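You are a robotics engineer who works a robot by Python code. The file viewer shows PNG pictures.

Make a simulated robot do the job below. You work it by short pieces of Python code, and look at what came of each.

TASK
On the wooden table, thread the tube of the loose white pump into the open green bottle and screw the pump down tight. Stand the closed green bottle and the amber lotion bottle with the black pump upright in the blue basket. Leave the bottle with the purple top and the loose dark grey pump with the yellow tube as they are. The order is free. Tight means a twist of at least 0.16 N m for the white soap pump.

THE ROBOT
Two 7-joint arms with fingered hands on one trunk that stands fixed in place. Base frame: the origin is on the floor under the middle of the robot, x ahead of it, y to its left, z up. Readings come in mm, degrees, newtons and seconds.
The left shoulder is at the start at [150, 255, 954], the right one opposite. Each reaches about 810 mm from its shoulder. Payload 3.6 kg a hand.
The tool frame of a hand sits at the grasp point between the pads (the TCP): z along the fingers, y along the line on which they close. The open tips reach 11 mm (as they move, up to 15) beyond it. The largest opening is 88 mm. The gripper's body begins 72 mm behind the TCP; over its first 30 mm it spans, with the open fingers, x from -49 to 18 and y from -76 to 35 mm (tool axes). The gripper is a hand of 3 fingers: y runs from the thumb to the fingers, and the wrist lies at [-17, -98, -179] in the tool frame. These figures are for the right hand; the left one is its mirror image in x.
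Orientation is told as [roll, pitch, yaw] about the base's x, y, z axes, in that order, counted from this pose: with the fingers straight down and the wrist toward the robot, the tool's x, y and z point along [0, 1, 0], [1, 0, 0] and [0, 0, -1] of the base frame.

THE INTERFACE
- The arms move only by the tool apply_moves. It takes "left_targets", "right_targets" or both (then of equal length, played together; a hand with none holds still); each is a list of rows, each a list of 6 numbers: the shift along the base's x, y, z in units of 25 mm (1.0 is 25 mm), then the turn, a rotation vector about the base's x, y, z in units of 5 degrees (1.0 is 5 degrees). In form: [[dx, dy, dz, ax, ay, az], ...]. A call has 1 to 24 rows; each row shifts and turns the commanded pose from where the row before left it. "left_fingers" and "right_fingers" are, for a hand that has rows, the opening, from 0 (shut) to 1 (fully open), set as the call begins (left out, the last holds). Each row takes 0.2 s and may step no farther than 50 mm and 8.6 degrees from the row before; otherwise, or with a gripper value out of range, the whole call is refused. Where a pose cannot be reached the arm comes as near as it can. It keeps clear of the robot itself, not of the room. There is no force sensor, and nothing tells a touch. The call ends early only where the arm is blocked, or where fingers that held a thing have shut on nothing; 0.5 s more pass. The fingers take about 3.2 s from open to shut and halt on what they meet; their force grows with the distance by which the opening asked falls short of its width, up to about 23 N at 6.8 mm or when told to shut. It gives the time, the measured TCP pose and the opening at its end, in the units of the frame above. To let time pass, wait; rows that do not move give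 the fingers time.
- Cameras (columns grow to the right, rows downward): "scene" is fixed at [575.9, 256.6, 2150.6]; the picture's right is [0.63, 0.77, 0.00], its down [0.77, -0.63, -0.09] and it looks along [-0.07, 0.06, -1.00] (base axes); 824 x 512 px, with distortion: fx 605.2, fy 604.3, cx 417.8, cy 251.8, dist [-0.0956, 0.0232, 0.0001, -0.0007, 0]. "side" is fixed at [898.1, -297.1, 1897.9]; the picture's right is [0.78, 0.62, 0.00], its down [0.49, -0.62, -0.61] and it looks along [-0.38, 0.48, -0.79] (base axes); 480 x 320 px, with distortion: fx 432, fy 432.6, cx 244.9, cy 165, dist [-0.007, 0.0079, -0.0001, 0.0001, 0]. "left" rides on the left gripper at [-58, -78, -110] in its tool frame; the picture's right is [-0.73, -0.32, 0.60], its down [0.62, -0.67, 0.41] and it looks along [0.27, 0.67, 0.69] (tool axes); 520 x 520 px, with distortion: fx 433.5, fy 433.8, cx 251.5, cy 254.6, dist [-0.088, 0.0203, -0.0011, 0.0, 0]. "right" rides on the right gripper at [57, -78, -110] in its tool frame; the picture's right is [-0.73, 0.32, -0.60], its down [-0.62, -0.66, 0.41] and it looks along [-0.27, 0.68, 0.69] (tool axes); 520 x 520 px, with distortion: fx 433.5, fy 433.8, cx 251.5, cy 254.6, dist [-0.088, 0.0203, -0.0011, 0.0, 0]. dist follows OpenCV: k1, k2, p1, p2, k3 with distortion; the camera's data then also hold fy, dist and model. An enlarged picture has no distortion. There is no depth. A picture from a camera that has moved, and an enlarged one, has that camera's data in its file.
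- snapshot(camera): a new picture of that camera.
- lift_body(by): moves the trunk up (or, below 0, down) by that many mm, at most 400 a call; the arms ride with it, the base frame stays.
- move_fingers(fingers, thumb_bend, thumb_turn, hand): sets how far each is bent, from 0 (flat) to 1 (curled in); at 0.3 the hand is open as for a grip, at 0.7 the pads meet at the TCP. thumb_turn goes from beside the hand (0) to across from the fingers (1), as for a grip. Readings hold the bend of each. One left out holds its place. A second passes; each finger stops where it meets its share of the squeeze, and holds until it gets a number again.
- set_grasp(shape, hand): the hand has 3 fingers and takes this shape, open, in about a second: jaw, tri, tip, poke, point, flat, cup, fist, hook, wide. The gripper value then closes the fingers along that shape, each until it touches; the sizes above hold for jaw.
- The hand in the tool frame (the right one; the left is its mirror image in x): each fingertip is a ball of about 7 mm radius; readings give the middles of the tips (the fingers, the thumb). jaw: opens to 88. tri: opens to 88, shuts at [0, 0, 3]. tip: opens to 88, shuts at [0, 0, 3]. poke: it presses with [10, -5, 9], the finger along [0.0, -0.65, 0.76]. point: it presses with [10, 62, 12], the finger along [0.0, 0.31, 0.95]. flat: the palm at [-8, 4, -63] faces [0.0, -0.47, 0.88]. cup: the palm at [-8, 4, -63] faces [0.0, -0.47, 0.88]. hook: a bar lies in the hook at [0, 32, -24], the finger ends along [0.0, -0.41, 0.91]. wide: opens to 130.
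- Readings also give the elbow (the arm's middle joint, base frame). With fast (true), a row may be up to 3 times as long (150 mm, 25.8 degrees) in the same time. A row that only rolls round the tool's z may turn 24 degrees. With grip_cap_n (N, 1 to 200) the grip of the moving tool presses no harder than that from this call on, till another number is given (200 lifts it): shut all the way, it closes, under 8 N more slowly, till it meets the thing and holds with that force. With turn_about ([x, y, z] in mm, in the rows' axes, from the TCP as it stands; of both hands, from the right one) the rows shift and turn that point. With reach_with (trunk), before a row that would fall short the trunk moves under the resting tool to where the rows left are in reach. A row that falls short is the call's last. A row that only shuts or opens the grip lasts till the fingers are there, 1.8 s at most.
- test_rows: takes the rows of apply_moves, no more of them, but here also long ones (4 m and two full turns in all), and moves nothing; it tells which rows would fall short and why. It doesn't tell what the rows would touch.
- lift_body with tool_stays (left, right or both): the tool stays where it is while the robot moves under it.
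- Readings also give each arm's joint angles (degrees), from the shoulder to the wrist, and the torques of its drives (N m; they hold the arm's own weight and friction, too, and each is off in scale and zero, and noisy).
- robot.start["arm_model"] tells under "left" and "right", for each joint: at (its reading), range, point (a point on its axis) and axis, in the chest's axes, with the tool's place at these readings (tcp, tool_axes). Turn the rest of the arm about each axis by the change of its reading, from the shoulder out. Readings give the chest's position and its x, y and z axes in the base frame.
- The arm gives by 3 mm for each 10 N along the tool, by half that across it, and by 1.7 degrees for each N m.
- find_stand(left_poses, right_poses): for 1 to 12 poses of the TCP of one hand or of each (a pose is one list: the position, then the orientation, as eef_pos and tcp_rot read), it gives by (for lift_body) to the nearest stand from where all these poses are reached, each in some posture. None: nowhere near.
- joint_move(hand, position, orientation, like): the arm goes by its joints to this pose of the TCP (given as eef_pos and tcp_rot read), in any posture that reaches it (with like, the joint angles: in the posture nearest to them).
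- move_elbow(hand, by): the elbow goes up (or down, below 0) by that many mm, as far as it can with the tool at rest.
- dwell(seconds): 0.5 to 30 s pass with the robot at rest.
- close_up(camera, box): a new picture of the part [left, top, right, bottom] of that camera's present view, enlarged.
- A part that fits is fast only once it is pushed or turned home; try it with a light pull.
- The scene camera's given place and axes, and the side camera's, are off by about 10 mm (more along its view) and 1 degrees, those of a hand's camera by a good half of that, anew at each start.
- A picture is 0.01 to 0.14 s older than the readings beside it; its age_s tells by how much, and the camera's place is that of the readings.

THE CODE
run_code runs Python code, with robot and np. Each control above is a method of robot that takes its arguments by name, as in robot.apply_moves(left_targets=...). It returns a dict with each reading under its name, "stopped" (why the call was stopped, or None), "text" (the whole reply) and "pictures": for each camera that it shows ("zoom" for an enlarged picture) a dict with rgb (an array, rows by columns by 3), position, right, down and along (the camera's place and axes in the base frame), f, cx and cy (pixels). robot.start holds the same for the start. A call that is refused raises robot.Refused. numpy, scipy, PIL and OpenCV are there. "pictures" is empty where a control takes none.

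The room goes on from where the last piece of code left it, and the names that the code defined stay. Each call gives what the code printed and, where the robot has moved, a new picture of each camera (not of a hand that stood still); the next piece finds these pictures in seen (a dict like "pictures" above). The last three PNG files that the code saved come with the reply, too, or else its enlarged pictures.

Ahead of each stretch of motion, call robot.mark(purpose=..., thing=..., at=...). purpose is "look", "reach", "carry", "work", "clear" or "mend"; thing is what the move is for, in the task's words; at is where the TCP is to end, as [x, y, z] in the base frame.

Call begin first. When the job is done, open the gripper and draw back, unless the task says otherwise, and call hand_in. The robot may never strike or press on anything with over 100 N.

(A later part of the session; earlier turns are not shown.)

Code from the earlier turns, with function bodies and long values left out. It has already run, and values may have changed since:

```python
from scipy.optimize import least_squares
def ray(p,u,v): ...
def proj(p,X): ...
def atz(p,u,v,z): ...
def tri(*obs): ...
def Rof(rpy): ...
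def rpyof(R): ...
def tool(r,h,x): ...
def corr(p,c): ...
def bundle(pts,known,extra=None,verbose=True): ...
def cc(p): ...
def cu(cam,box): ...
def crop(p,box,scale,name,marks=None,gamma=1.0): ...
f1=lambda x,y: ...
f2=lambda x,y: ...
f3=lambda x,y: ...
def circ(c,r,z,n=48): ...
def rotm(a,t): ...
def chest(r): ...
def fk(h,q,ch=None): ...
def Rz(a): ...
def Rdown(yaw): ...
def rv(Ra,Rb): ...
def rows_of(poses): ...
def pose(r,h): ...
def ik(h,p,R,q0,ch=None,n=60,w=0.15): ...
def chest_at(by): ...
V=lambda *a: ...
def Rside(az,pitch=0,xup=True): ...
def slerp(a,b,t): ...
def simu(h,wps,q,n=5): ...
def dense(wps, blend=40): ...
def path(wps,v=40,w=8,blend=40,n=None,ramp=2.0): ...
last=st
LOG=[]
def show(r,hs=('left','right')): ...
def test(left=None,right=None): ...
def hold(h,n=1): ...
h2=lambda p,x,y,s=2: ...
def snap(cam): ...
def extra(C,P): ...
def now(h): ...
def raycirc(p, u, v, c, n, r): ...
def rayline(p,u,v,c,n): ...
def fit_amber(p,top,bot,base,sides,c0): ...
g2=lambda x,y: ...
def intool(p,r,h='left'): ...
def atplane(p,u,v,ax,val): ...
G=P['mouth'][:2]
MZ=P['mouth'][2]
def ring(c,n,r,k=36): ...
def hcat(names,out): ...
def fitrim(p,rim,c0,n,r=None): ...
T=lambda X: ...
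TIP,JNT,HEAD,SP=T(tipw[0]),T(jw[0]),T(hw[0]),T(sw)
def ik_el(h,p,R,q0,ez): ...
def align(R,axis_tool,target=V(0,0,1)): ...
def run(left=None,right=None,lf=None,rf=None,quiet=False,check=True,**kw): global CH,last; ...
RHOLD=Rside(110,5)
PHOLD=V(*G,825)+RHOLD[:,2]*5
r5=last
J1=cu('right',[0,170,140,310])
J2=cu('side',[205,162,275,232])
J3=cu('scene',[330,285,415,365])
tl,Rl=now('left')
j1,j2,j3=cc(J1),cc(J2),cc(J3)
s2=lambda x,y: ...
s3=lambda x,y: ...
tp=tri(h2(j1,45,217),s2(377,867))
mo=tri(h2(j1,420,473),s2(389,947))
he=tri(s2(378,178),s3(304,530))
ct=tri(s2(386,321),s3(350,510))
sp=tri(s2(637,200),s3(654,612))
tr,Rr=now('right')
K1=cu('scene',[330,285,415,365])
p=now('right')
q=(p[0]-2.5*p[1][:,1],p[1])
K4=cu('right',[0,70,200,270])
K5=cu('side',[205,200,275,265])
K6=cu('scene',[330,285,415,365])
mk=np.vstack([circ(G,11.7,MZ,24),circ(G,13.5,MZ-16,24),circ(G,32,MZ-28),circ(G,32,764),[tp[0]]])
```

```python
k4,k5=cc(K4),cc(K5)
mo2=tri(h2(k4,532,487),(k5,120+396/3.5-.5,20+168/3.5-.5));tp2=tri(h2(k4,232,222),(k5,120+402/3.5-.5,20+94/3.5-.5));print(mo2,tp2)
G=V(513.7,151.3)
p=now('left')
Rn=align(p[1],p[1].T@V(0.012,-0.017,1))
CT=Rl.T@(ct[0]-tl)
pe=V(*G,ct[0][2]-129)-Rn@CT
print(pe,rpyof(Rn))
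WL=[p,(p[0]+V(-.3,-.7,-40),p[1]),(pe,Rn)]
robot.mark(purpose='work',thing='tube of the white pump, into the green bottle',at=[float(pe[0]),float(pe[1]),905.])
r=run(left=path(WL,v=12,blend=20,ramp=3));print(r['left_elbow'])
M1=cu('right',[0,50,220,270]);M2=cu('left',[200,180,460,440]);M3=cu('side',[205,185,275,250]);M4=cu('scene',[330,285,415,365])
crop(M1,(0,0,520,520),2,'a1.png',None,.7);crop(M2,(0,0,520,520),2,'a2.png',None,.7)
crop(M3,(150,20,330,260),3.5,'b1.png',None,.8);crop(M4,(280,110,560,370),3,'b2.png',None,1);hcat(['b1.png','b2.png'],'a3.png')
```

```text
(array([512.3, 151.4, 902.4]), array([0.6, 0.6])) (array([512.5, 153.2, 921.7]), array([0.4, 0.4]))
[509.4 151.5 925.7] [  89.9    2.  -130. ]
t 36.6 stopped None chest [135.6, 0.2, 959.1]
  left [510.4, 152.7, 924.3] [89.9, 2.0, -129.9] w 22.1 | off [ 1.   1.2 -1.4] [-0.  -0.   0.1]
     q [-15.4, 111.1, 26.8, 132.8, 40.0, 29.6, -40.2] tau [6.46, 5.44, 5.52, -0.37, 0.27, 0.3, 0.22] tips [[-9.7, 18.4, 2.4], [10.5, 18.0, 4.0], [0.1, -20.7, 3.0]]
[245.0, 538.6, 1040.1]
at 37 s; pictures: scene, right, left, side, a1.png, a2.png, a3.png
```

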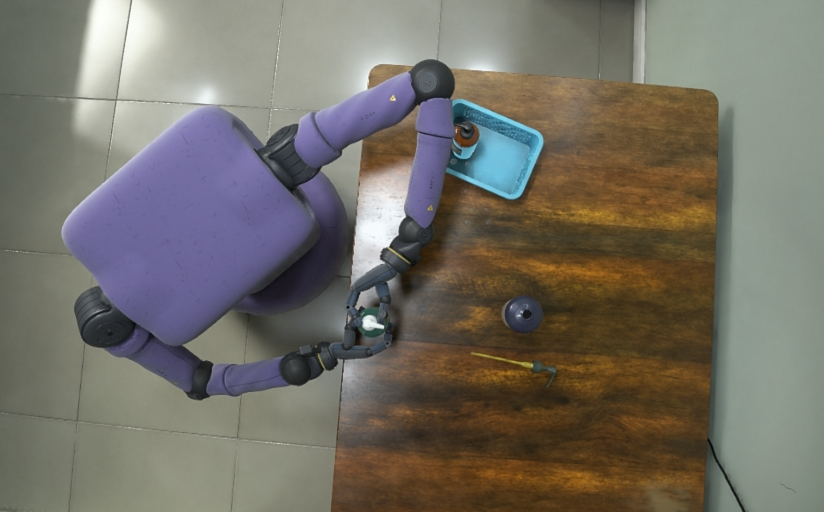

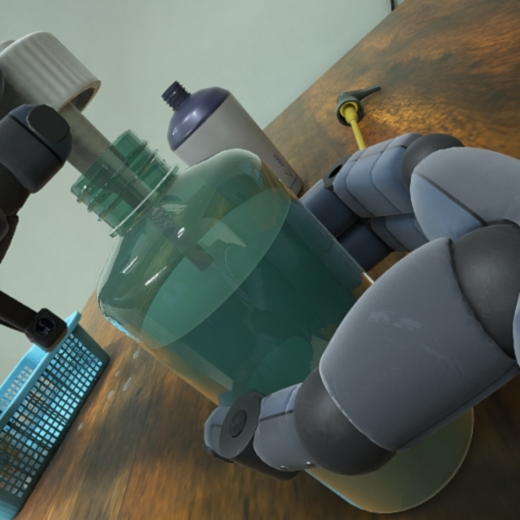

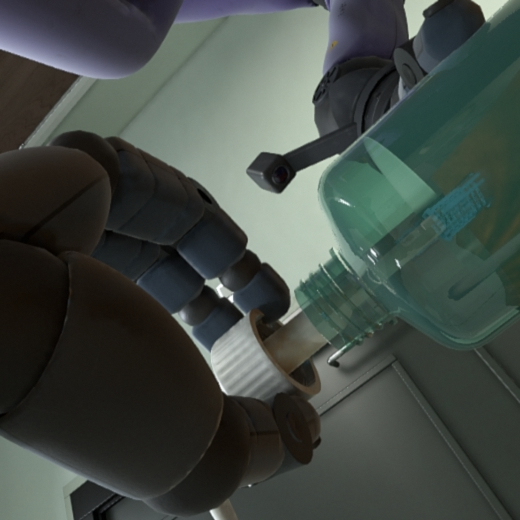

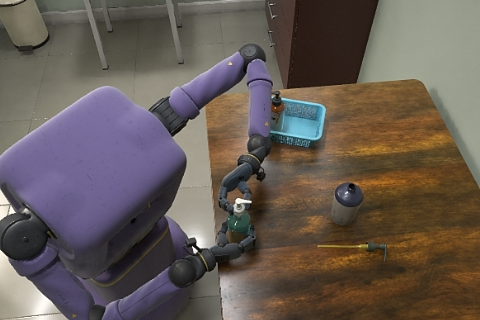

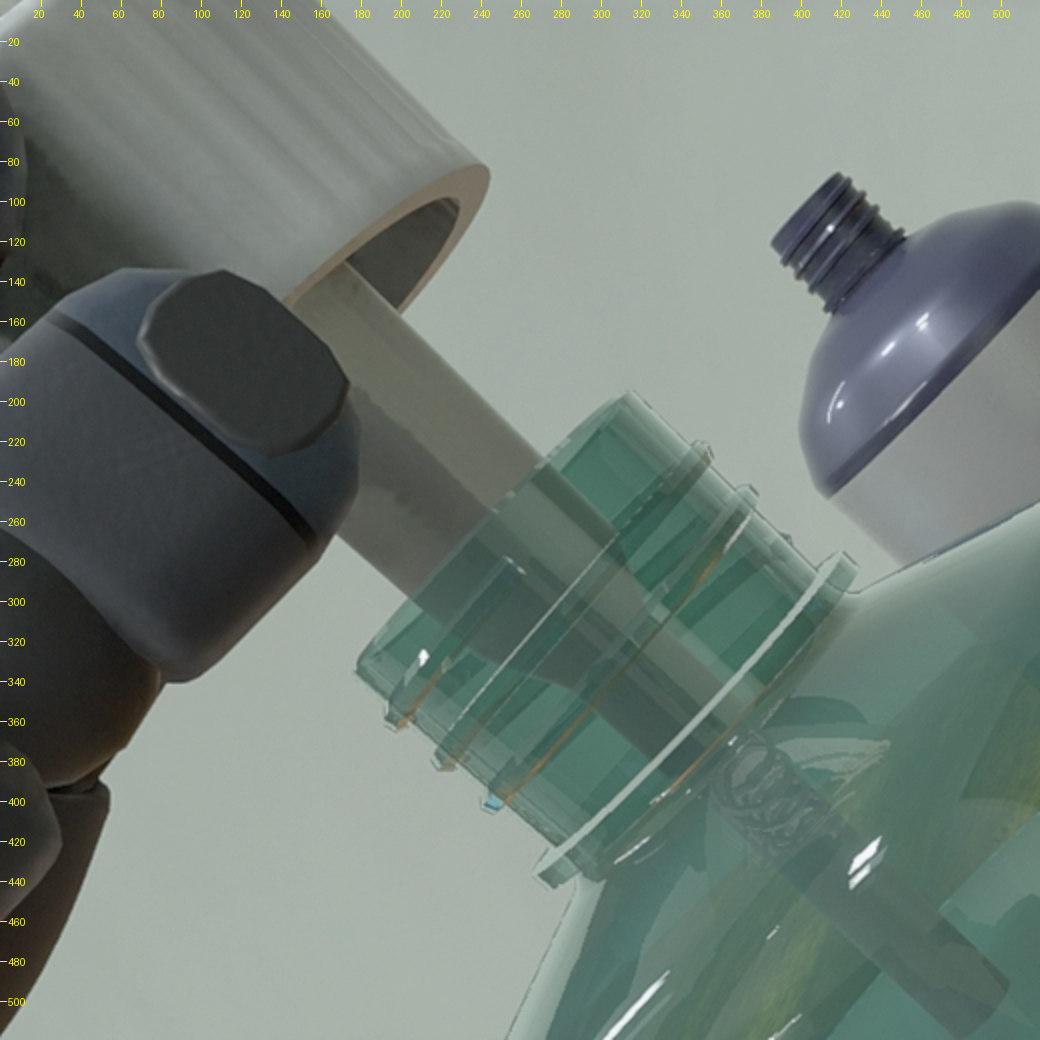

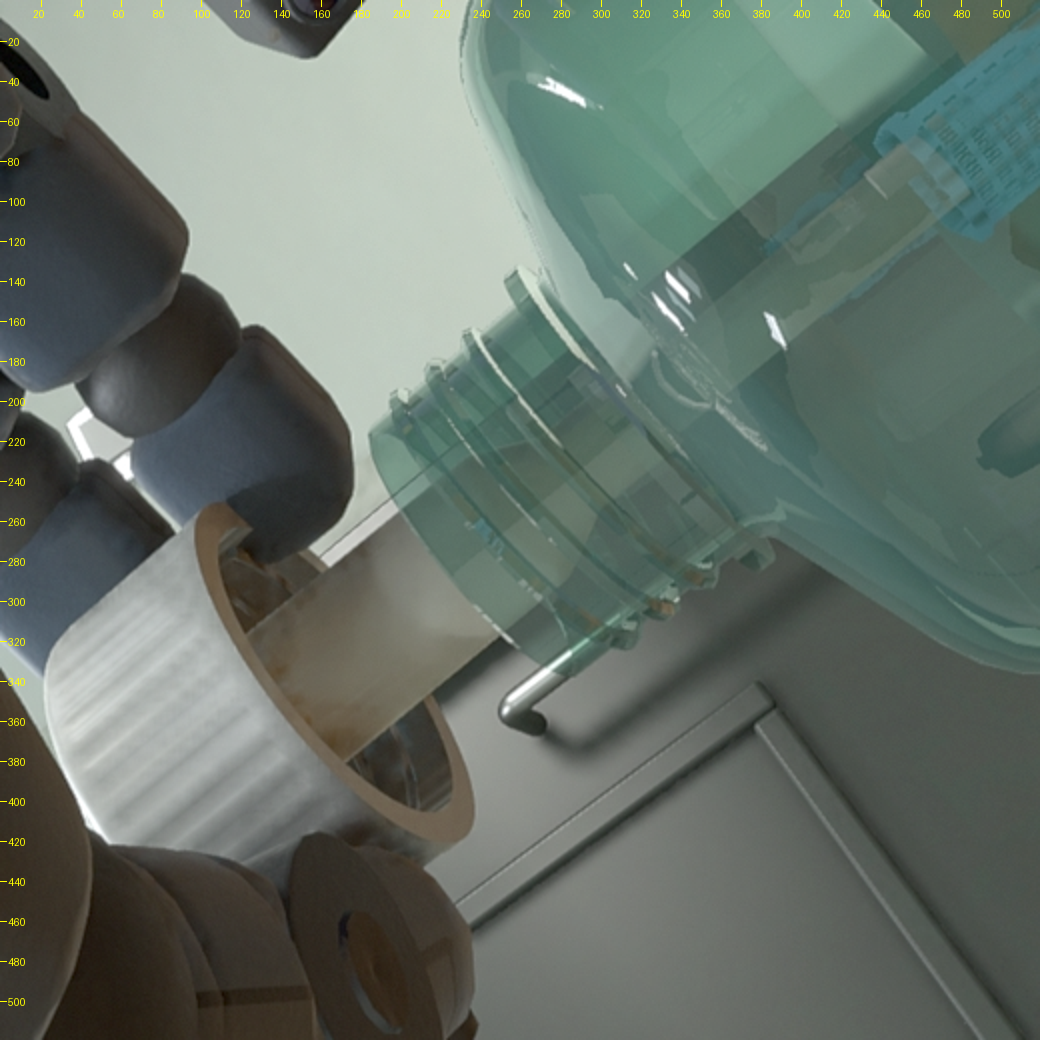

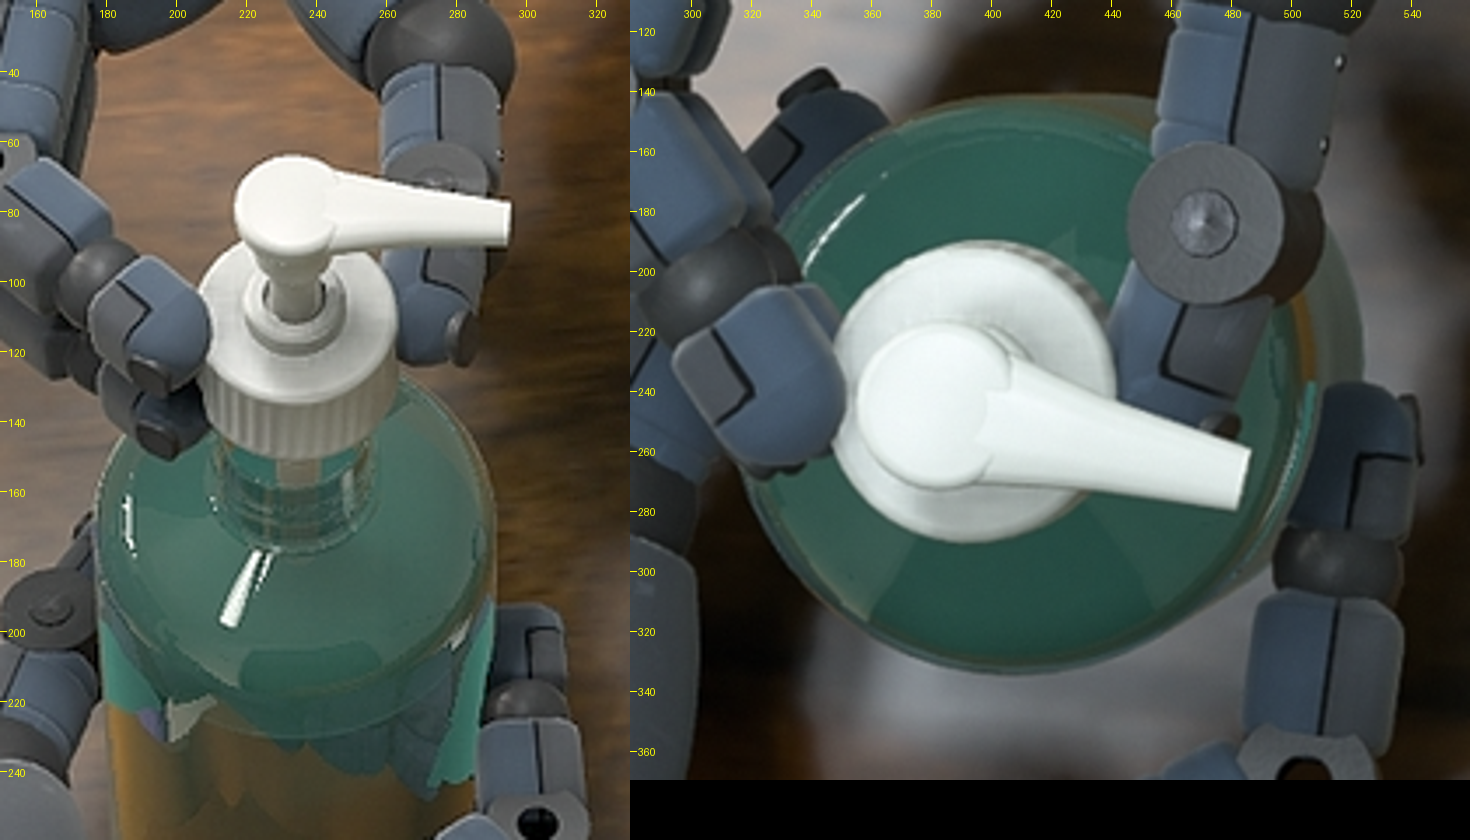

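```python
r6=last
m1,m2_,m3,m4=cc(M1),cc(M2),cc(M3),cc(M4)
s3=lambda x,y:(m3,150+x/3.5-.5,20+y/3.5-.5);s4=lambda x,y:(m4,280+(x-630)/3-.5,110+y/3-.5)
print('ctop',tri(s3(298,318),s4(972,396)),'head',tri(s3(288,204),s4(933,404)),'spout',tri(s3(510,224),s4(1243,479)))
# bottle shoulder outline in the scene picture
ol=[(1040,674),(900,643),(1170,645),(800,563),(1000,97),(900,122)]
s=least_squares(lambda x:[raycirc(*s4(u,v),V(x[0],x[1],873),V(0,0,1),x[2]) for u,v in ol],[513,151,32]);print('shoulder',s.x,s.fun)
def midplane(p,a,b):
    o,d1=ray(*h2(p,*a));_,d2=ray(*h2(p,*b));d=d1[:2]/np.linalg.norm(d1[:2])+d2[:2]/np.linalg.norm(d2[:2]);d/=np.linalg.norm(d);n=V(-d[1],d[0]);return n,n@(o[:2]-G)
A_=[];b_=[]
for p_,nk,bd in ((m1,((357,668),(632,391)),((400,582),(520,428))),(m2_,((369,433),(567,676)),((360,523),(470,660)))):
    n,a=midplane(p_,*nk);_,b=midplane(p_,*bd);print(np.round(n,2).tolist(),round(b-a,2));A_.append(n);b_.append(b-a)
print('pump minus neck',np.linalg.solve(A_,b_))
q=intool(K1,r5,'left')
print('w22',{n:atplane(q,u,v,0,x)[1:] for n,(u,v,x) in dict(pip=(202,150,20),dip=(257,222,10),tip=(283,262,10),tip_t=(434,257,0),ip=(444,197,10),mp=(471,93,0)).items()})
q=intool(K1,LOG[-3],'right')
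print('w77',{n:atplane(q,u,v,0,x)[1:] for n,(u,v,x) in dict(mcp=(400,433,10),pip=(516,389,20),dip=(543,320,10),tip=(558,282,10),tip_t=(322,147,0),ip=(299,194,10),mp=(275,295,0),cmc=(255,395,10)).items()})
```

```text
ctop (array([514.5, 151.6, 934.9]), array([0.1, 0.1])) head (array([513.8, 150.8, 967.1]), array([0., 0.])) spout (array([540.4, 170. , 964.1]), array([0.1, 0.1]))
shoulder [515.  151.9  32.2] [-0.3 -0.2  0.4  0.2 -0.3  0.3]
[-0.93, 0.36] 0.39
[0.95, 0.3] -0.17
pump minus neck [-0.3  0.3]
w22 {'pip': array([ 38.9, -28.1]), 'dip': array([25.1, -7.5]), 'tip': array([17.7,  3.8]), 'tip_t': array([-23.9,   3.2]), 'ip': array([-28.1, -14.1]), 'mp': array([-34.7, -43.2])}
w77 {'mcp': array([ 23.5, -68.3]), 'pip': array([ 50.5, -36.2]), 'dip': array([ 46.7, -11.5]), 'tip': array([44.7,  2.2]), 'tip_t': array([-49.4,   2.5]), 'ip': array([-47.2, -15.6]), 'mp': array([-37.8, -49.2]), 'cmc': array([-25.7, -81.4])}
at 37 s; pictures: none, as the robot has not moved
```

```python
def zat(p,u,v,c=None):
    c=G if c is None else c
    o,d=ray(p,u,v);t=(c-o[:2])@d[:2]/(d[:2]@d[:2]);X=o+t*d;return X[2],np.linalg.norm(X[:2]-c)
print('collar bottom',zat(*h2(m1,487,170)),'mouth',zat(*h2(m1,630,391)),'flange top',zat(*h2(m1,843,551)),'thread1',zat(*h2(m1,707,446)),'thread2',zat(*h2(m1,753,489)))
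p=now('left')
r=run(left=path([p,(p[0]+V(.3,-.3,-20),p[1])],v=4))
def look(zoomL=True):
    global N1,N2,N3,N4
    N1=cu('right',[0,50,220,270]);N2=cu('left',[160,200,420,460]);N3=cu('side',[205,185,275,250]);N4=cu('scene',[330,285,415,365])
    crop(N1,(0,0,520,520),2,'a1.png',None,.7);crop(N2,(0,0,520,520),1.5,'a2.png',None,.7)
    crop(N3,(150,20,330,260),3.5,'b1.png',None,.8);crop(N4,(280,110,560,370),3,'b2.png',None,1);hcat(['b1.png','b2.png'],'a3.png')
look()
```

```text
collar bottom (np.float64(916.1396807146308), np.float64(13.711390046930399)) mouth (np.float64(902.6135553908945), np.float64(10.376143717329738)) flange top (np.float64(887.4344669248745), np.float64(12.489161701403825)) thread1 (np.float64(897.3769552249473), np.float64(11.242686504482048)) thread2 (np.float64(893.7705340539201), np.float64(11.331745047187823))
t 38.6 stopped None chest [135.6, 0.2, 959.1]
  left [512.4, 153.4, 906.5] [89.8, 2.0, -129.9] w 22.1 | off [1.7 1.  2.2] [0.1 0.1 0. ]
     q [-20.4, 110.8, 28.1, 132.4, 40.7, 29.8, -44.4] tau [6.55, 4.85, 5.27, -0.04, 0.24, 0.4, 0.21] tips [[-9.7, 18.4, 2.4], [10.5, 18.0, 4.0], [0.1, -20.7, 3.0]]
at 39 s; pictures: scene, left, side, a1.png, a2.png, a3.png
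```

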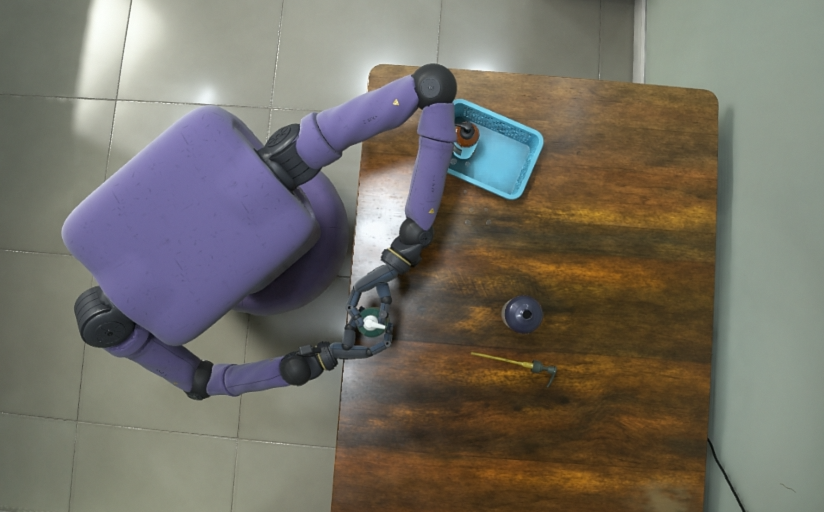

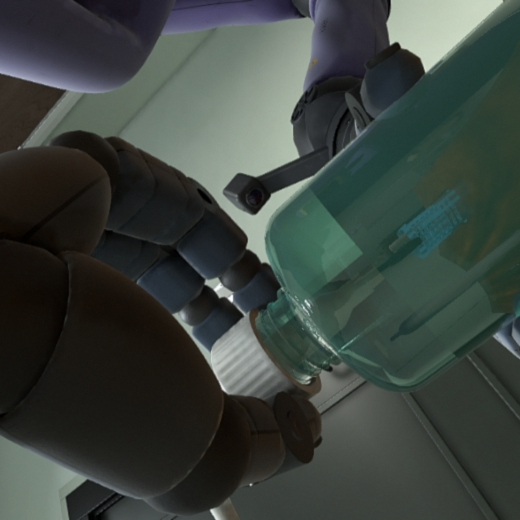

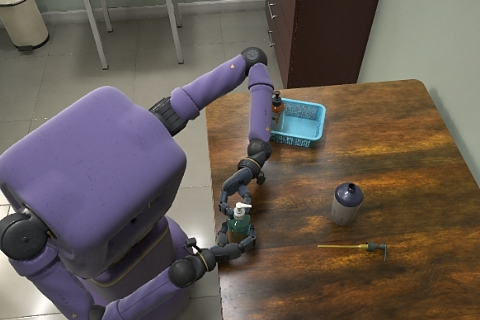

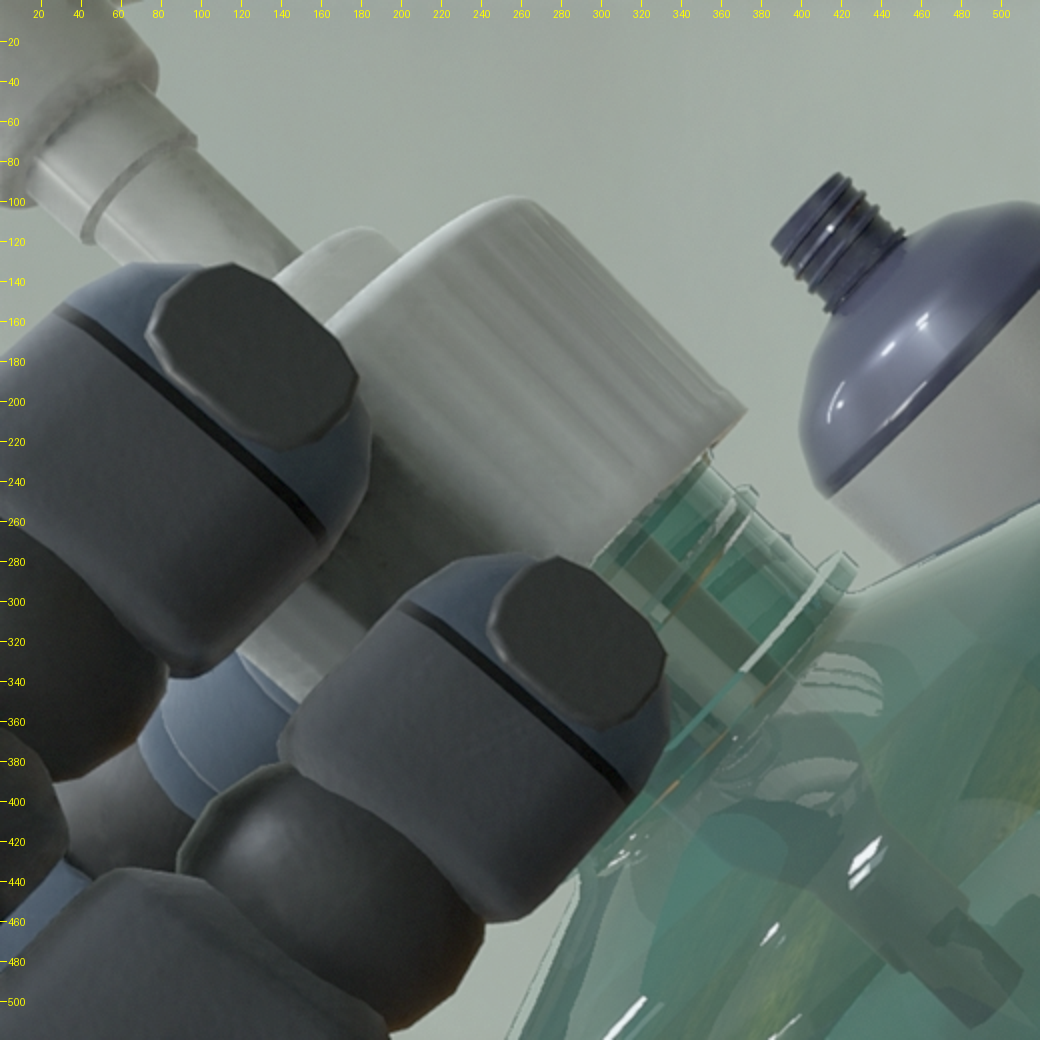

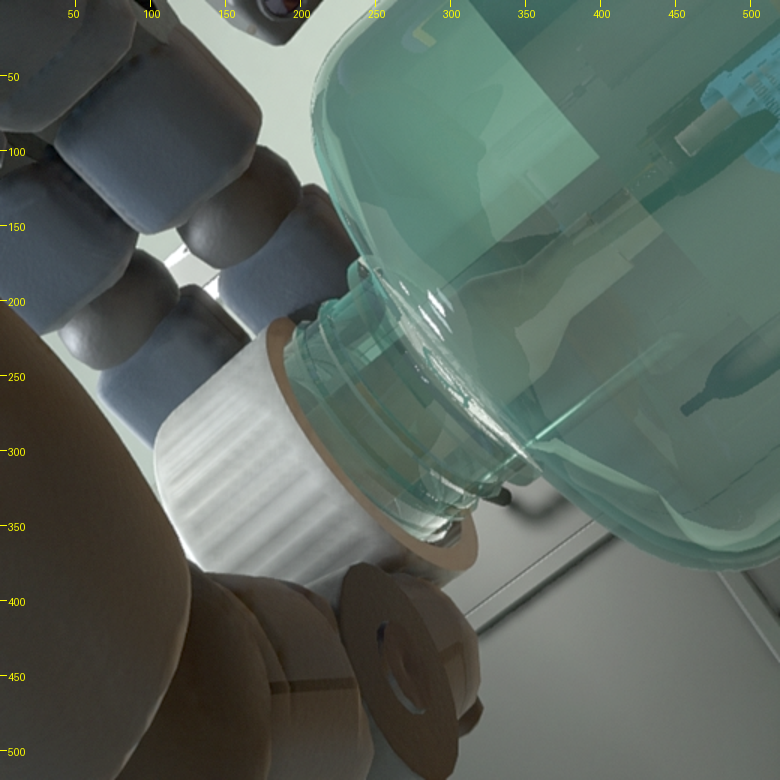

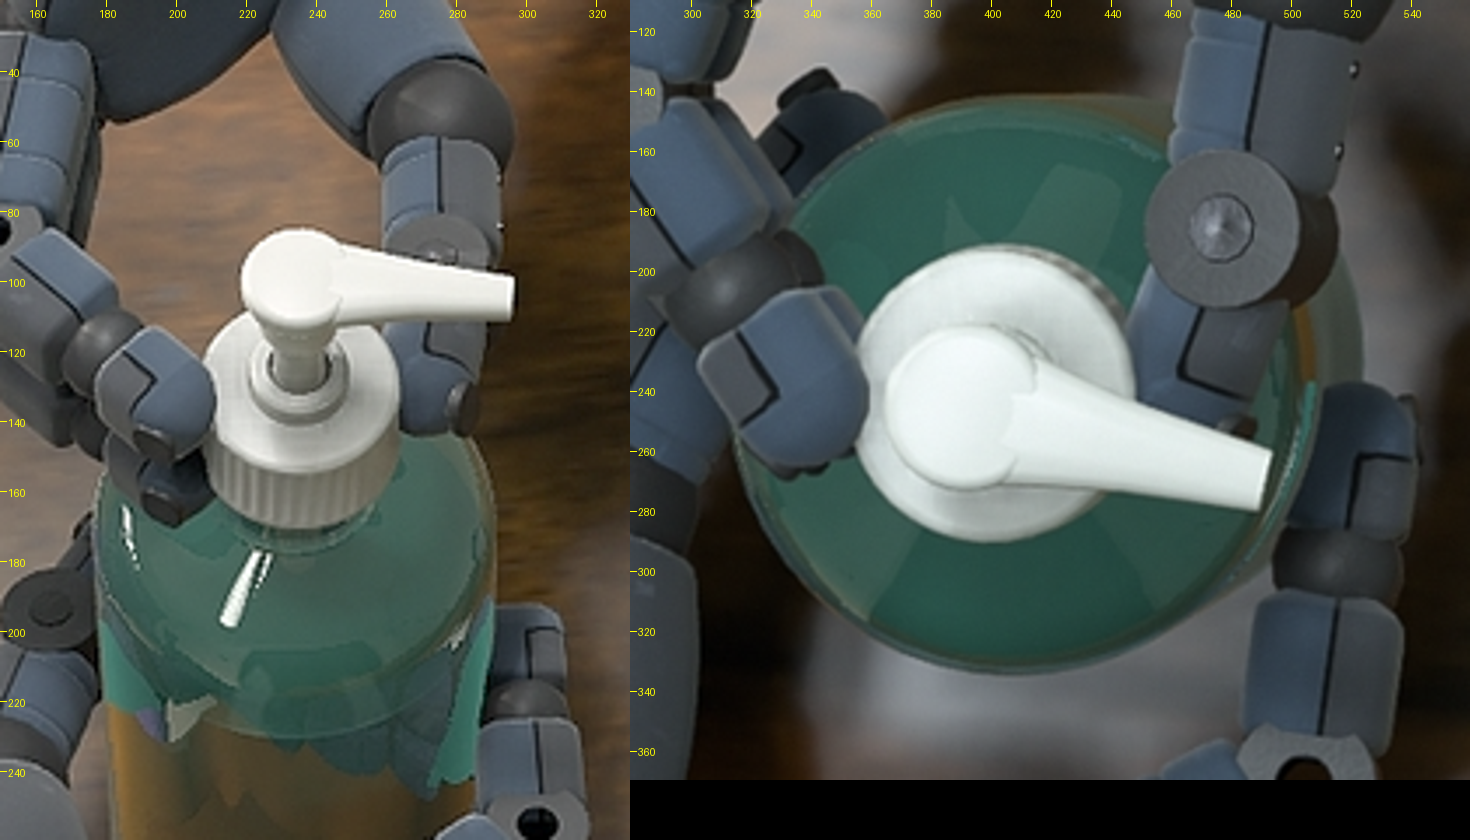

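```python
def hand_spheres(w,h='left'):
    f=lambda a,b:V(*a)+(V(*b)-V(*a))*(w-22)/55
    sx=1 if h=='left' else -1;out=[]
    def seg(x,a,b,ra,rb,n=5):
        for t in np.linspace(0,1,n): out.append([x,*(a+(b-a)*t),ra+(rb-ra)*t])
    mcp=V(23.5,-68);pip=f((39,-29),(50.5,-36));dip=f((26,-8),(47,-11.5));tp_=f((18,3.5),(46,3))
    for x in(-10.3,10.3): seg(x,mcp,pip,11.5,11.5);seg(x,pip,dip,10.5,9);seg(x,dip,tp_,9,8)
    cmc=V(-26,-81);mp=f((-33,-43),(-38,-49));ip=f((-27,-14),(-46,-15.6));tt=f((-21,3),(-47,2.5))
    seg(0,cmc,mp,16,13);seg(0,mp,ip,12,11);seg(0,ip,tt,11,8)
    for x in(-5,15,35): seg(sx*x,V(15,-76),V(-45,-112),15,17)
    out.append([sx*17,-58,-126,40]);out.append([sx*17,-98,-179,52]);out.append([-sx*60,-84,-116,28])
    return np.array(out)
def pump_spheres(zc,saz):
    o=[[*G,zc+z,r] for z,r in((15,8),(22,6),(28,8),(33,8.5))]
    for a in np.radians(np.arange(0,360,30)):
        for z in(-4,4): o.append([G[0]+11*np.cos(a),G[1]+11*np.sin(a),zc+z,4.8])
    for d,r in((10,6),(17,5.5),(24,4.5),(30,4.3)): o.append([G[0]+d*np.cos(np.radians(saz)),G[1]+d*np.sin(np.radians(saz)),zc+36,r])
    for a in np.radians(np.arange(0,360,15)): o.append([G[0]+23*np.cos(a),G[1]+23*np.sin(a),872.5,9.5])
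    return np.array(o)
def world(S_,ps): return np.c_[S_[:,:3]@ps[1].T+ps[0],S_[:,3]]
def gap(A,B): return (np.linalg.norm(A[:,None,:3]-B[None,:,:3],axis=2)-A[:,3:]-B[:,3]).min()
G=V(514.4,151.6)
n1=cc(N1);print('collar bottom',zat(*h2(n1,747,409)))
p=now('left');zt=p[1][:,2]
RS=world(hand_spheres(53,'right'),now('right'));PS=pump_spheres(903,35)
for az1,pit1,off in ((-12,22,V(-10,18,52)),(-5,20,V(5,22,56)),(0,25,V(15,25,60))):
    WL=[p,(p[0]-zt*24+V(0,0,8),Rside(-32,2)),(p[0]+off,Rside(az1,pit1)),(V(*G,972),Rside(30,60)),(V(*G,968),Rdown(-22))]
    PL=path(WL,v=14,w=8.4,blend=[12,30,30],n=24,ramp=1.2)
    print(az1,max(np.linalg.norm(r[3:])*5 for r in rows_of(PL)),max(np.linalg.norm(r[:3])*25 for r in rows_of(PL)))
    print(' pump',[round(gap(world(hand_spheres(50),a),PS)) for a in PL]);print(' right',min(round(gap(world(hand_spheres(50),a),RS)) for a in PL))
    q=last['left_joint angles']
    for i,a in enumerate(PL):
        q,e,pt=ik('left',*a,q,n=15,w=.05)
        if i%2==0 and i<16: print(a[0],q,round(e,1),pt[3])
    test(left=PL[:15]+PL[16::2]+[(V(*G,903),Rdown(y)) for y in(-22,-80,-140,-60,20)])
```

```text
collar bottom (np.float64(897.2056094504084), np.float64(14.029902045180346))
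-12 6.341535376177325 10.56821752351302
 pump [7, 8, 10, 12, 11, 12, 10, 9, 9, 11, 12, 14, 17, 19, 22, 24, 26, 27, 28, 28, 28, 27, 25, 22, 21]
 right 48
[512.4 153.4 906.5] [-20.9 111.4  27.8 131.2  40.6  31.  -44.4] 0.0 [ 252.8  539.  1032.7]
[501.5 162.5 911.3] [-14.2 105.8  23.7 136.4  40.3  23.9 -42.3] 0.0 [ 226.6  550.5 1018.3]
[496.5 169.6 927.5] [  0.7 102.9  17.8 143.1  41.9   8.4 -31.6] 0.0 [ 202.6  555.6 1018.6]
[500.2 170.3 946.2] [  6.7 108.5  22.4 144.   51.1  -4.9 -21.9] 13.5 [ 201.9  545.7 1054.4]
[503.5 168.8 958.1] [  6.4 115.   31.3 144.   59.7 -15.9 -11.3] 10.7 [ 208.9  529.9 1089.3]
[506.4 164.9 963. ] [  5.  121.6  38.2 143.3  66.7 -24.1  -0.3] 0.0 [ 218.9  509.8 1120.6]
[509.1 160.4 966. ] [  4.  128.2  43.  139.7  76.7 -30.5   6.8] 0.0 [ 228.3  486.3 1148.5]
[511.8 155.9 969. ] [  1.8 133.5  47.8 134.6  88.1 -37.4  10.6] 0.0 [ 240.8  465.  1166.6]
left hand would fall short: row 5, 6, 7, 8, 9, 10, 11, 12, 13, 14, 15 (row 5: joint 4 at its end (1 is at the shoulder); short by 7.0 mm and 5.0 degrees; another posture of the arm reaches the last pose; with reach_with the robot looks for a place from which the rows are in reach)
left fingertips at the last pose, as now bent (base frame): [[533.0, 147.0, 899.0], [526.0, 166.0, 899.0], [493.0, 143.0, 899.0]]
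-5 6.359887129725756 10.59854889412
 pump [7, 8, 10, 10, 7, 6, 0, -2, 1, 5, 9, 12, 16, 19, 22, 24, 26, 27, 28, 28, 28, 27, 25, 22, 21]
 right 48
[512.4 153.4 906.5] [-20.9 111.4  27.8 131.2  40.6  31.  -44.4] 0.0 [ 252.8  539.  1032.7]
[501.5 162.5 911.3] [-14.2 105.7  23.7 136.4  40.3  23.8 -42.3] 0.0 [ 226.5  550.6 1018.2]
[500.1 170.5 927.2] [ -4.6 100.8  23.1 143.3  44.7   6.3 -36.1] 0.0 [ 203.9  557.8 1006. ]
[509.2 173.  945.7] [-15.4 101.2  45.5 144.   50.2 -13.6 -26.6] 21.0 [ 214.1  555.5 1008. ]
[515.1 172.7 959.1] [-13.6 108.3  52.5 144.   53.2 -27.5 -11.3] 20.3 [ 231.6  542.4 1043.8]
[516.6 168.7 965.2] [-10.7 116.2  55.5 144.   61.5 -36.3  -0.4] 0.0 [ 246.   522.7 1082.6]
[515.8 163.  967.5] [ -8.8 123.2  57.6 140.1  72.1 -42.    7. ] 0.0 [ 256.3  501.2 1113.9]
[515.1 157.3 969.7] [ -8.4 129.1  59.7 134.8  83.6 -47.   11.6] 0.0 [ 266.2  479.8 1137. ]
left hand would fall short: row 5, 6, 7, 8, 9, 10, 11, 12, 13, 14, 15, 16, 17 (row 5: joint 4 at its end (1 is at the shoulder); short by 8.0 mm and 6.0 degrees; another posture of the arm reaches the last pose; with reach_with the robot looks for a place from which the rows are in reach)
left fingertips at the last pose, as now bent (base frame): [[533.0, 147.0, 899.0], [526.0, 166.0, 899.0], [493.0, 143.0, 899.0]]
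0 6.358842045954364 10.596898639522028
 pump [7, 8, 10, 10, 6, 3, -3, -7, -2, 4, 9, 13, 16, 19, 21, 24, 26, 27, 28, 28, 28, 27, 25, 22, 21]
 right 48
[512.4 153.4 906.5] [-20.9 111.4  27.8 131.2  40.6  31.  -44.4] 0.0 [ 252.8  539.  1032.7]
[501.5 162.5 911.3] [-14.2 105.7  23.7 136.4  40.3  23.8 -42.3] 0.0 [ 226.5  550.6 1018.2]
[501.3 170.9 926. ] [ -4.8 101.1  22.9 142.9  44.8   6.9 -36. ] 0.0 [ 204.8  557.4 1007.3]
[512.2 174.  942.8] [-14.8 101.6  43.9 144.   51.3 -12.2 -27.4] 12.4 [ 214.9  555.  1009.8]
[521.2 175.8 957.8] [-13.2 108.7  51.1 144.   54.6 -26.2 -13.1] 7.4 [ 232.1  541.8 1045.4]
[524.2 173.1 966.5] [ -9.9 116.8  54.2 142.3  63.1 -35.6  -2.8] 0.0 [ 245.9  521.3 1085.5]
[521.5 166.3 969. ] [ -8.3 123.7  56.7 138.8  73.3 -41.7   5.2] 0.0 [ 256.1  499.6 1116.5]
[517.9 158.9 970.5] [ -8.1 129.4  59.1 134.1  84.3 -46.8  10.7] 0.0 [ 265.9  478.7 1138.6]
left hand would fall short: row 5, 6, 7, 8, 9, 10, 11, 12, 13 (row 5: joint 4 at its end (1 is at the shoulder); short by 4.0 mm and 3.0 degrees; another posture of the arm reaches the last pose; with reach_with the robot looks for a place from which the rows are in reach)
left fingertips at the last pose, as now bent (base frame): [[533.0, 147.0, 899.0], [526.0, 166.0, 900.0], [493.0, 143.0, 900.0]]
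at 39 s; pictures: scene, side
```

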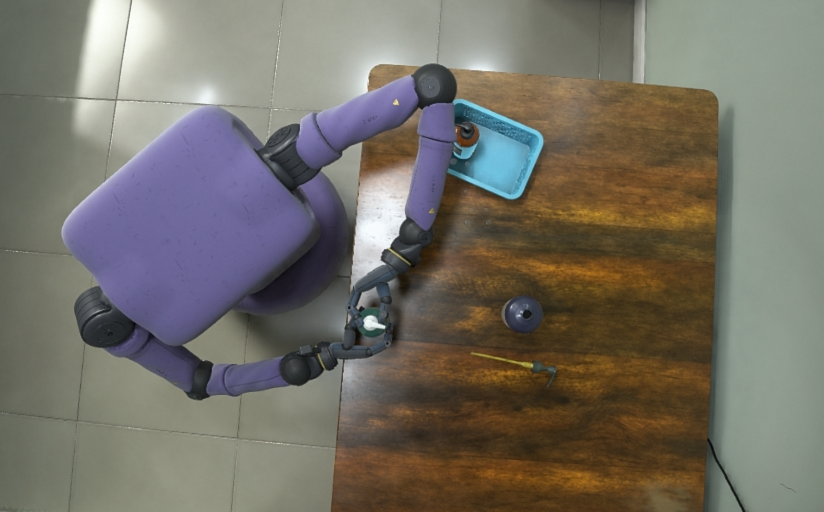

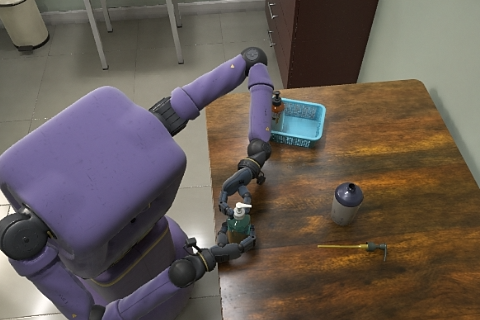

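```python
CAND=[]
for az1,pit1,pos in ((-18,14,V(530,160,980)),(-14,12,V(542,158,980)),(-10,10,V(555,158,980))):
    WL=[p,(p[0]-zt*24+V(0,0,8),Rside(-37,0)),(p[0]-zt*20+V(0,0,66),Rside(-28,3)),(pos,Rside(az1,pit1)),(V(530,154,976),Rside(22,52)),(V(*G,968),Rdown(-22))]
    PL=path(WL,v=18,w=8.4,blend=[12,20,30,30],n=24,ramp=1.2);CAND.append(PL)
    print(az1,max(np.linalg.norm(r[3:])*5 for r in rows_of(PL)),max(np.linalg.norm(r[:3])*25 for r in rows_of(PL)))
    print(' pump',[round(gap(world(hand_spheres(50),a),PS)) for a in PL]);print(' right',min(round(gap(world(hand_spheres(50),a),RS)) for a in PL))
    q=last['left_joint angles']
    for i,a in enumerate(PL):
        q,e,pt=ik('left',*a,q,n=15,w=.05)
        if 3<i<14: print(a[0],q,round(e,1),pt[3])
    test(left=PL[:15]+PL[16::2]+[(V(*G,903),Rdown(y)) for y in(-22,-80,-140,-60,20)])
for s_ in (40,50,60,70,120,130,140,150):
    P_=pump_spheres(903,-22+s_);P_=np.vstack([P_[:4],P_[28:32]])
    print(s_,[round(min(gap(world(hand_spheres(w),(V(*G,z),Rdown(-22))),P_) for z in zs),1) for w,zs in((46,range(903,960,5)),(21,[903]))])
```

```text
-18 7.15705013154458 15.336535996166841
 pump [7, 9, 13, 17, 20, 20, 21, 21, 23, 26, 27, 29, 30, 30, 30, 30, 29, 29, 28, 27, 26, 26, 27, 23, 21]
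 right 48
[495.6 167.5 944.8] [ -0.3 103.4  17.9 139.5  37.4  18.9 -32.1] 0.0 [ 204.6  554.9 1020. ]
[497.1 166.7 960.1] [  3.6 104.   18.4 140.7  39.3  14.6 -29.2] 0.0 [ 200.9  554.  1026.7]
[505.1 164.8 972.6] [  4.1 106.5  22.6 141.1  44.    8.5 -26.6] 0.0 [ 203.7  549.3 1042.2]
[518.7 162.1 977.4] [  1.4 110.6  29.  140.1  49.8   1.9 -23.9] 0.0 [ 213.9  540.6 1062. ]
[526.3 160.2 978.9] [ -0.8 113.3  34.6 139.8  54.5  -5.3 -20.1] 0.0 [ 222.1  533.4 1075. ]
[529.4 159.  979.1] [ -2.3 115.6  39.4 139.8  58.1 -12.4 -15. ] 0.0 [ 228.8  526.9 1085.3]
[530.  158.1 978.8] [ -2.8 118.2  42.8 139.6  61.3 -18.6  -9.3] 0.0 [ 234.   519.1 1097.5]
[530.  157.4 978.2] [ -2.4 121.4  44.9 138.9  65.5 -23.6  -4.2] 0.0 [ 238.1  508.9 1112.8]
[530.  156.6 977.7] [ -1.8 125.   46.5 137.6  70.8 -28.   -0.3] 0.0 [ 241.8  496.9 1128.7]
[530.  155.8 977.2] [ -1.5 128.5  48.1 135.6  77.  -32.    2.4] 0.0 [ 245.9  484.2 1143.2]
every row is in reach
left fingertips at the last pose, as now bent (base frame): [[533.0, 147.0, 899.0], [527.0, 166.0, 900.0], [493.0, 143.0, 900.0]]
-14 7.250492727962035 15.536770131347168
 pump [7, 9, 13, 17, 19, 20, 20, 20, 25, 29, 31, 30, 29, 29, 30, 30, 29, 29, 28, 27, 26, 26, 27, 23, 21]
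 right 48
[495.6 167.4 945.5] [ -0.1 103.4  17.9 139.5  37.5  18.7 -32. ] 0.0 [ 204.4  554.9 1020.2]
[497.5 166.6 960.9] [  3.5 103.9  18.8 140.8  39.6  14.2 -29.3] 0.0 [ 201.   554.  1026.7]
[506.9 164.5 972.6] [  0.9 105.3  25.9 141.4  45.2   6.9 -28.8] 0.0 [ 206.2  551.1 1034.5]
[521.5 161.7 976.6] [ -9.5 106.1  40.1 140.9  50.9  -2.2 -29.5] 0.0 [ 221.4  548.  1033.8]
[533.7 159.2 978.5] [-19.4 107.9  54.  140.5  52.  -12.7 -24. ] 0.0 [ 238.9  543.1 1034.4]
[538.5 157.8 979.1] [-20.1 111.   57.9 140.3  53.  -20.4 -16.4] 0.0 [ 249.4  535.8 1047.2]
[538.7 156.9 978.9] [-18.4 114.2  59.1 140.1  56.5 -26.7 -10.6] 0.0 [ 255.9  527.7 1062.8]
[537.1 156.4 978.4] [-16.3 117.5  59.7 139.4  61.4 -31.9  -5.8] 0.0 [ 260.6  518.7 1079.2]
[535.5 155.8 977.8] [-14.3 120.8  60.2 138.   67.1 -36.3  -1.8] 0.0 [ 264.9  508.3 1095.8]
[533.9 155.3 977.3] [-12.8 124.2  60.7 136.   73.3 -40.3   1.3] 0.0 [ 268.9  497.1 1111.3]
every row is in reach
left fingertips at the last pose, as now bent (base frame): [[533.0, 147.0, 899.0], [526.0, 166.0, 899.0], [493.0, 143.0, 899.0]]
-10 7.390212022276147 15.836168619163088
 pump [7, 9, 13, 17, 19, 20, 19, 19, 24, 31, 34, 31, 29, 29, 29, 30, 29, 29, 28, 27, 26, 26, 27, 23, 21]
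 right 48
[495.7 167.4 946.5] [  0.1 103.4  17.9 139.6  37.6  18.4 -31.8] 0.0 [ 204.1  554.9 1020.6]
[497.9 166.5 962.1] [  3.4 103.9  19.2 140.9  39.9  13.7 -29.3] 0.0 [ 201.   554.  1026.7]
[508.7 164.6 973. ] [ -1.9 104.3  28.9 141.5  46.2   5.6 -30.6] 0.0 [ 208.   552.3 1028.4]
[524.  162.4 976. ] [-20.2 103.5  50.8 141.3  49.8  -4.9 -31.5] 0.0 [ 225.9  551.5 1014.5]
[539.3 160.1 978. ] [-31.7 106.1  65.2 140.9  43.9 -14.9 -21.3] 0.0 [ 245.8  545.9 1013.6]
[547.8 158.2 979. ] [-31.2 110.   67.6 140.6  44.  -23.7 -13.4] 0.0 [ 260.3  537.4 1028.1]
[549.  157.2 979.1] [-27.9 113.5  67.5 140.3  48.5 -30.4  -8.3] 0.0 [ 268.7  528.8 1045.7]
[546.  156.6 978.6] [-24.4 116.6  67.  139.7  55.  -35.6  -4.4] 0.0 [ 273.2  520.3 1063.2]
[542.5 156.  978. ] [-21.3 119.8  66.8 138.4  62.  -40.   -1.1] 0.0 [ 276.8  510.8 1080.3]
[538.9 155.4 977.4] [-18.9 123.   66.7 136.4  69.3 -43.8   1.6] 0.0 [ 280.   500.6 1096.4]
every row is in reach
left fingertips at the last pose, as now bent (base frame): [[533.0, 147.0, 899.0], [526.0, 166.0, 899.0], [493.0, 143.0, 899.0]]
40 [np.float64(-0.7), np.float64(-0.6)]
50 [np.float64(4.4), np.float64(4.5)]
60 [np.float64(8.5), np.float64(7.4)]
70 [np.float64(11.6), np.float64(7.4)]
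120 [np.float64(13.3), np.float64(7.4)]
130 [np.float64(10.4), np.float64(7.0)]
140 [np.float64(6.7), np.float64(3.9)]
150 [np.float64(1.7), np.float64(-0.3)]
at 39 s; pictures: scene, side
```

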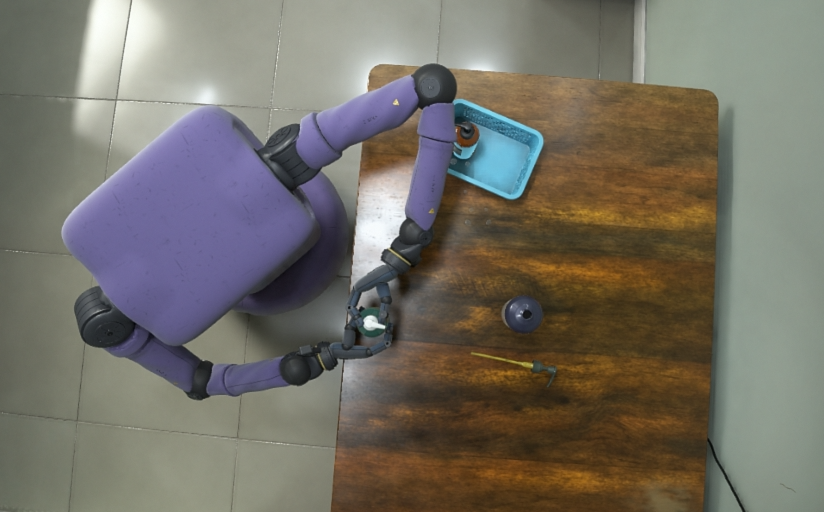

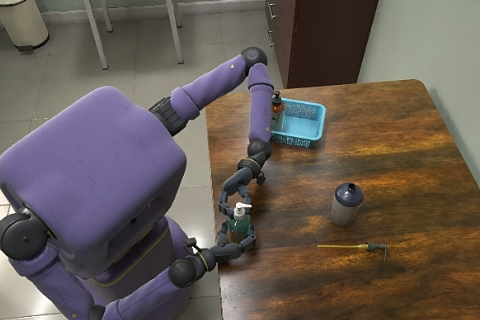

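```python
robot.mark(purpose='clear',thing='white pump',at=[496.,167.,945.])
r=run(left=[now('left')]*2,lf=0.58)
look()
```

```text
t 40.0 stopped None chest [135.6, 0.2, 959.1]
  left [512.4, 153.3, 906.6] [89.8, 2.0, -129.9] w 52.8 | off [ 0.  -0.1  0.1] [0. 0. 0.]
     q [-20.3, 110.8, 28.1, 132.4, 40.7, 29.8, -44.4] tau [6.68, 4.51, 4.97, 0.23, 0.18, 0.34, 0.25] tips [[-9.9, 32.7, 4.2], [10.1, 32.3, 4.6], [-0.3, -34.4, 3.1]]
at 40 s; pictures: scene, left, side, a1.png, a2.png, a3.png
```

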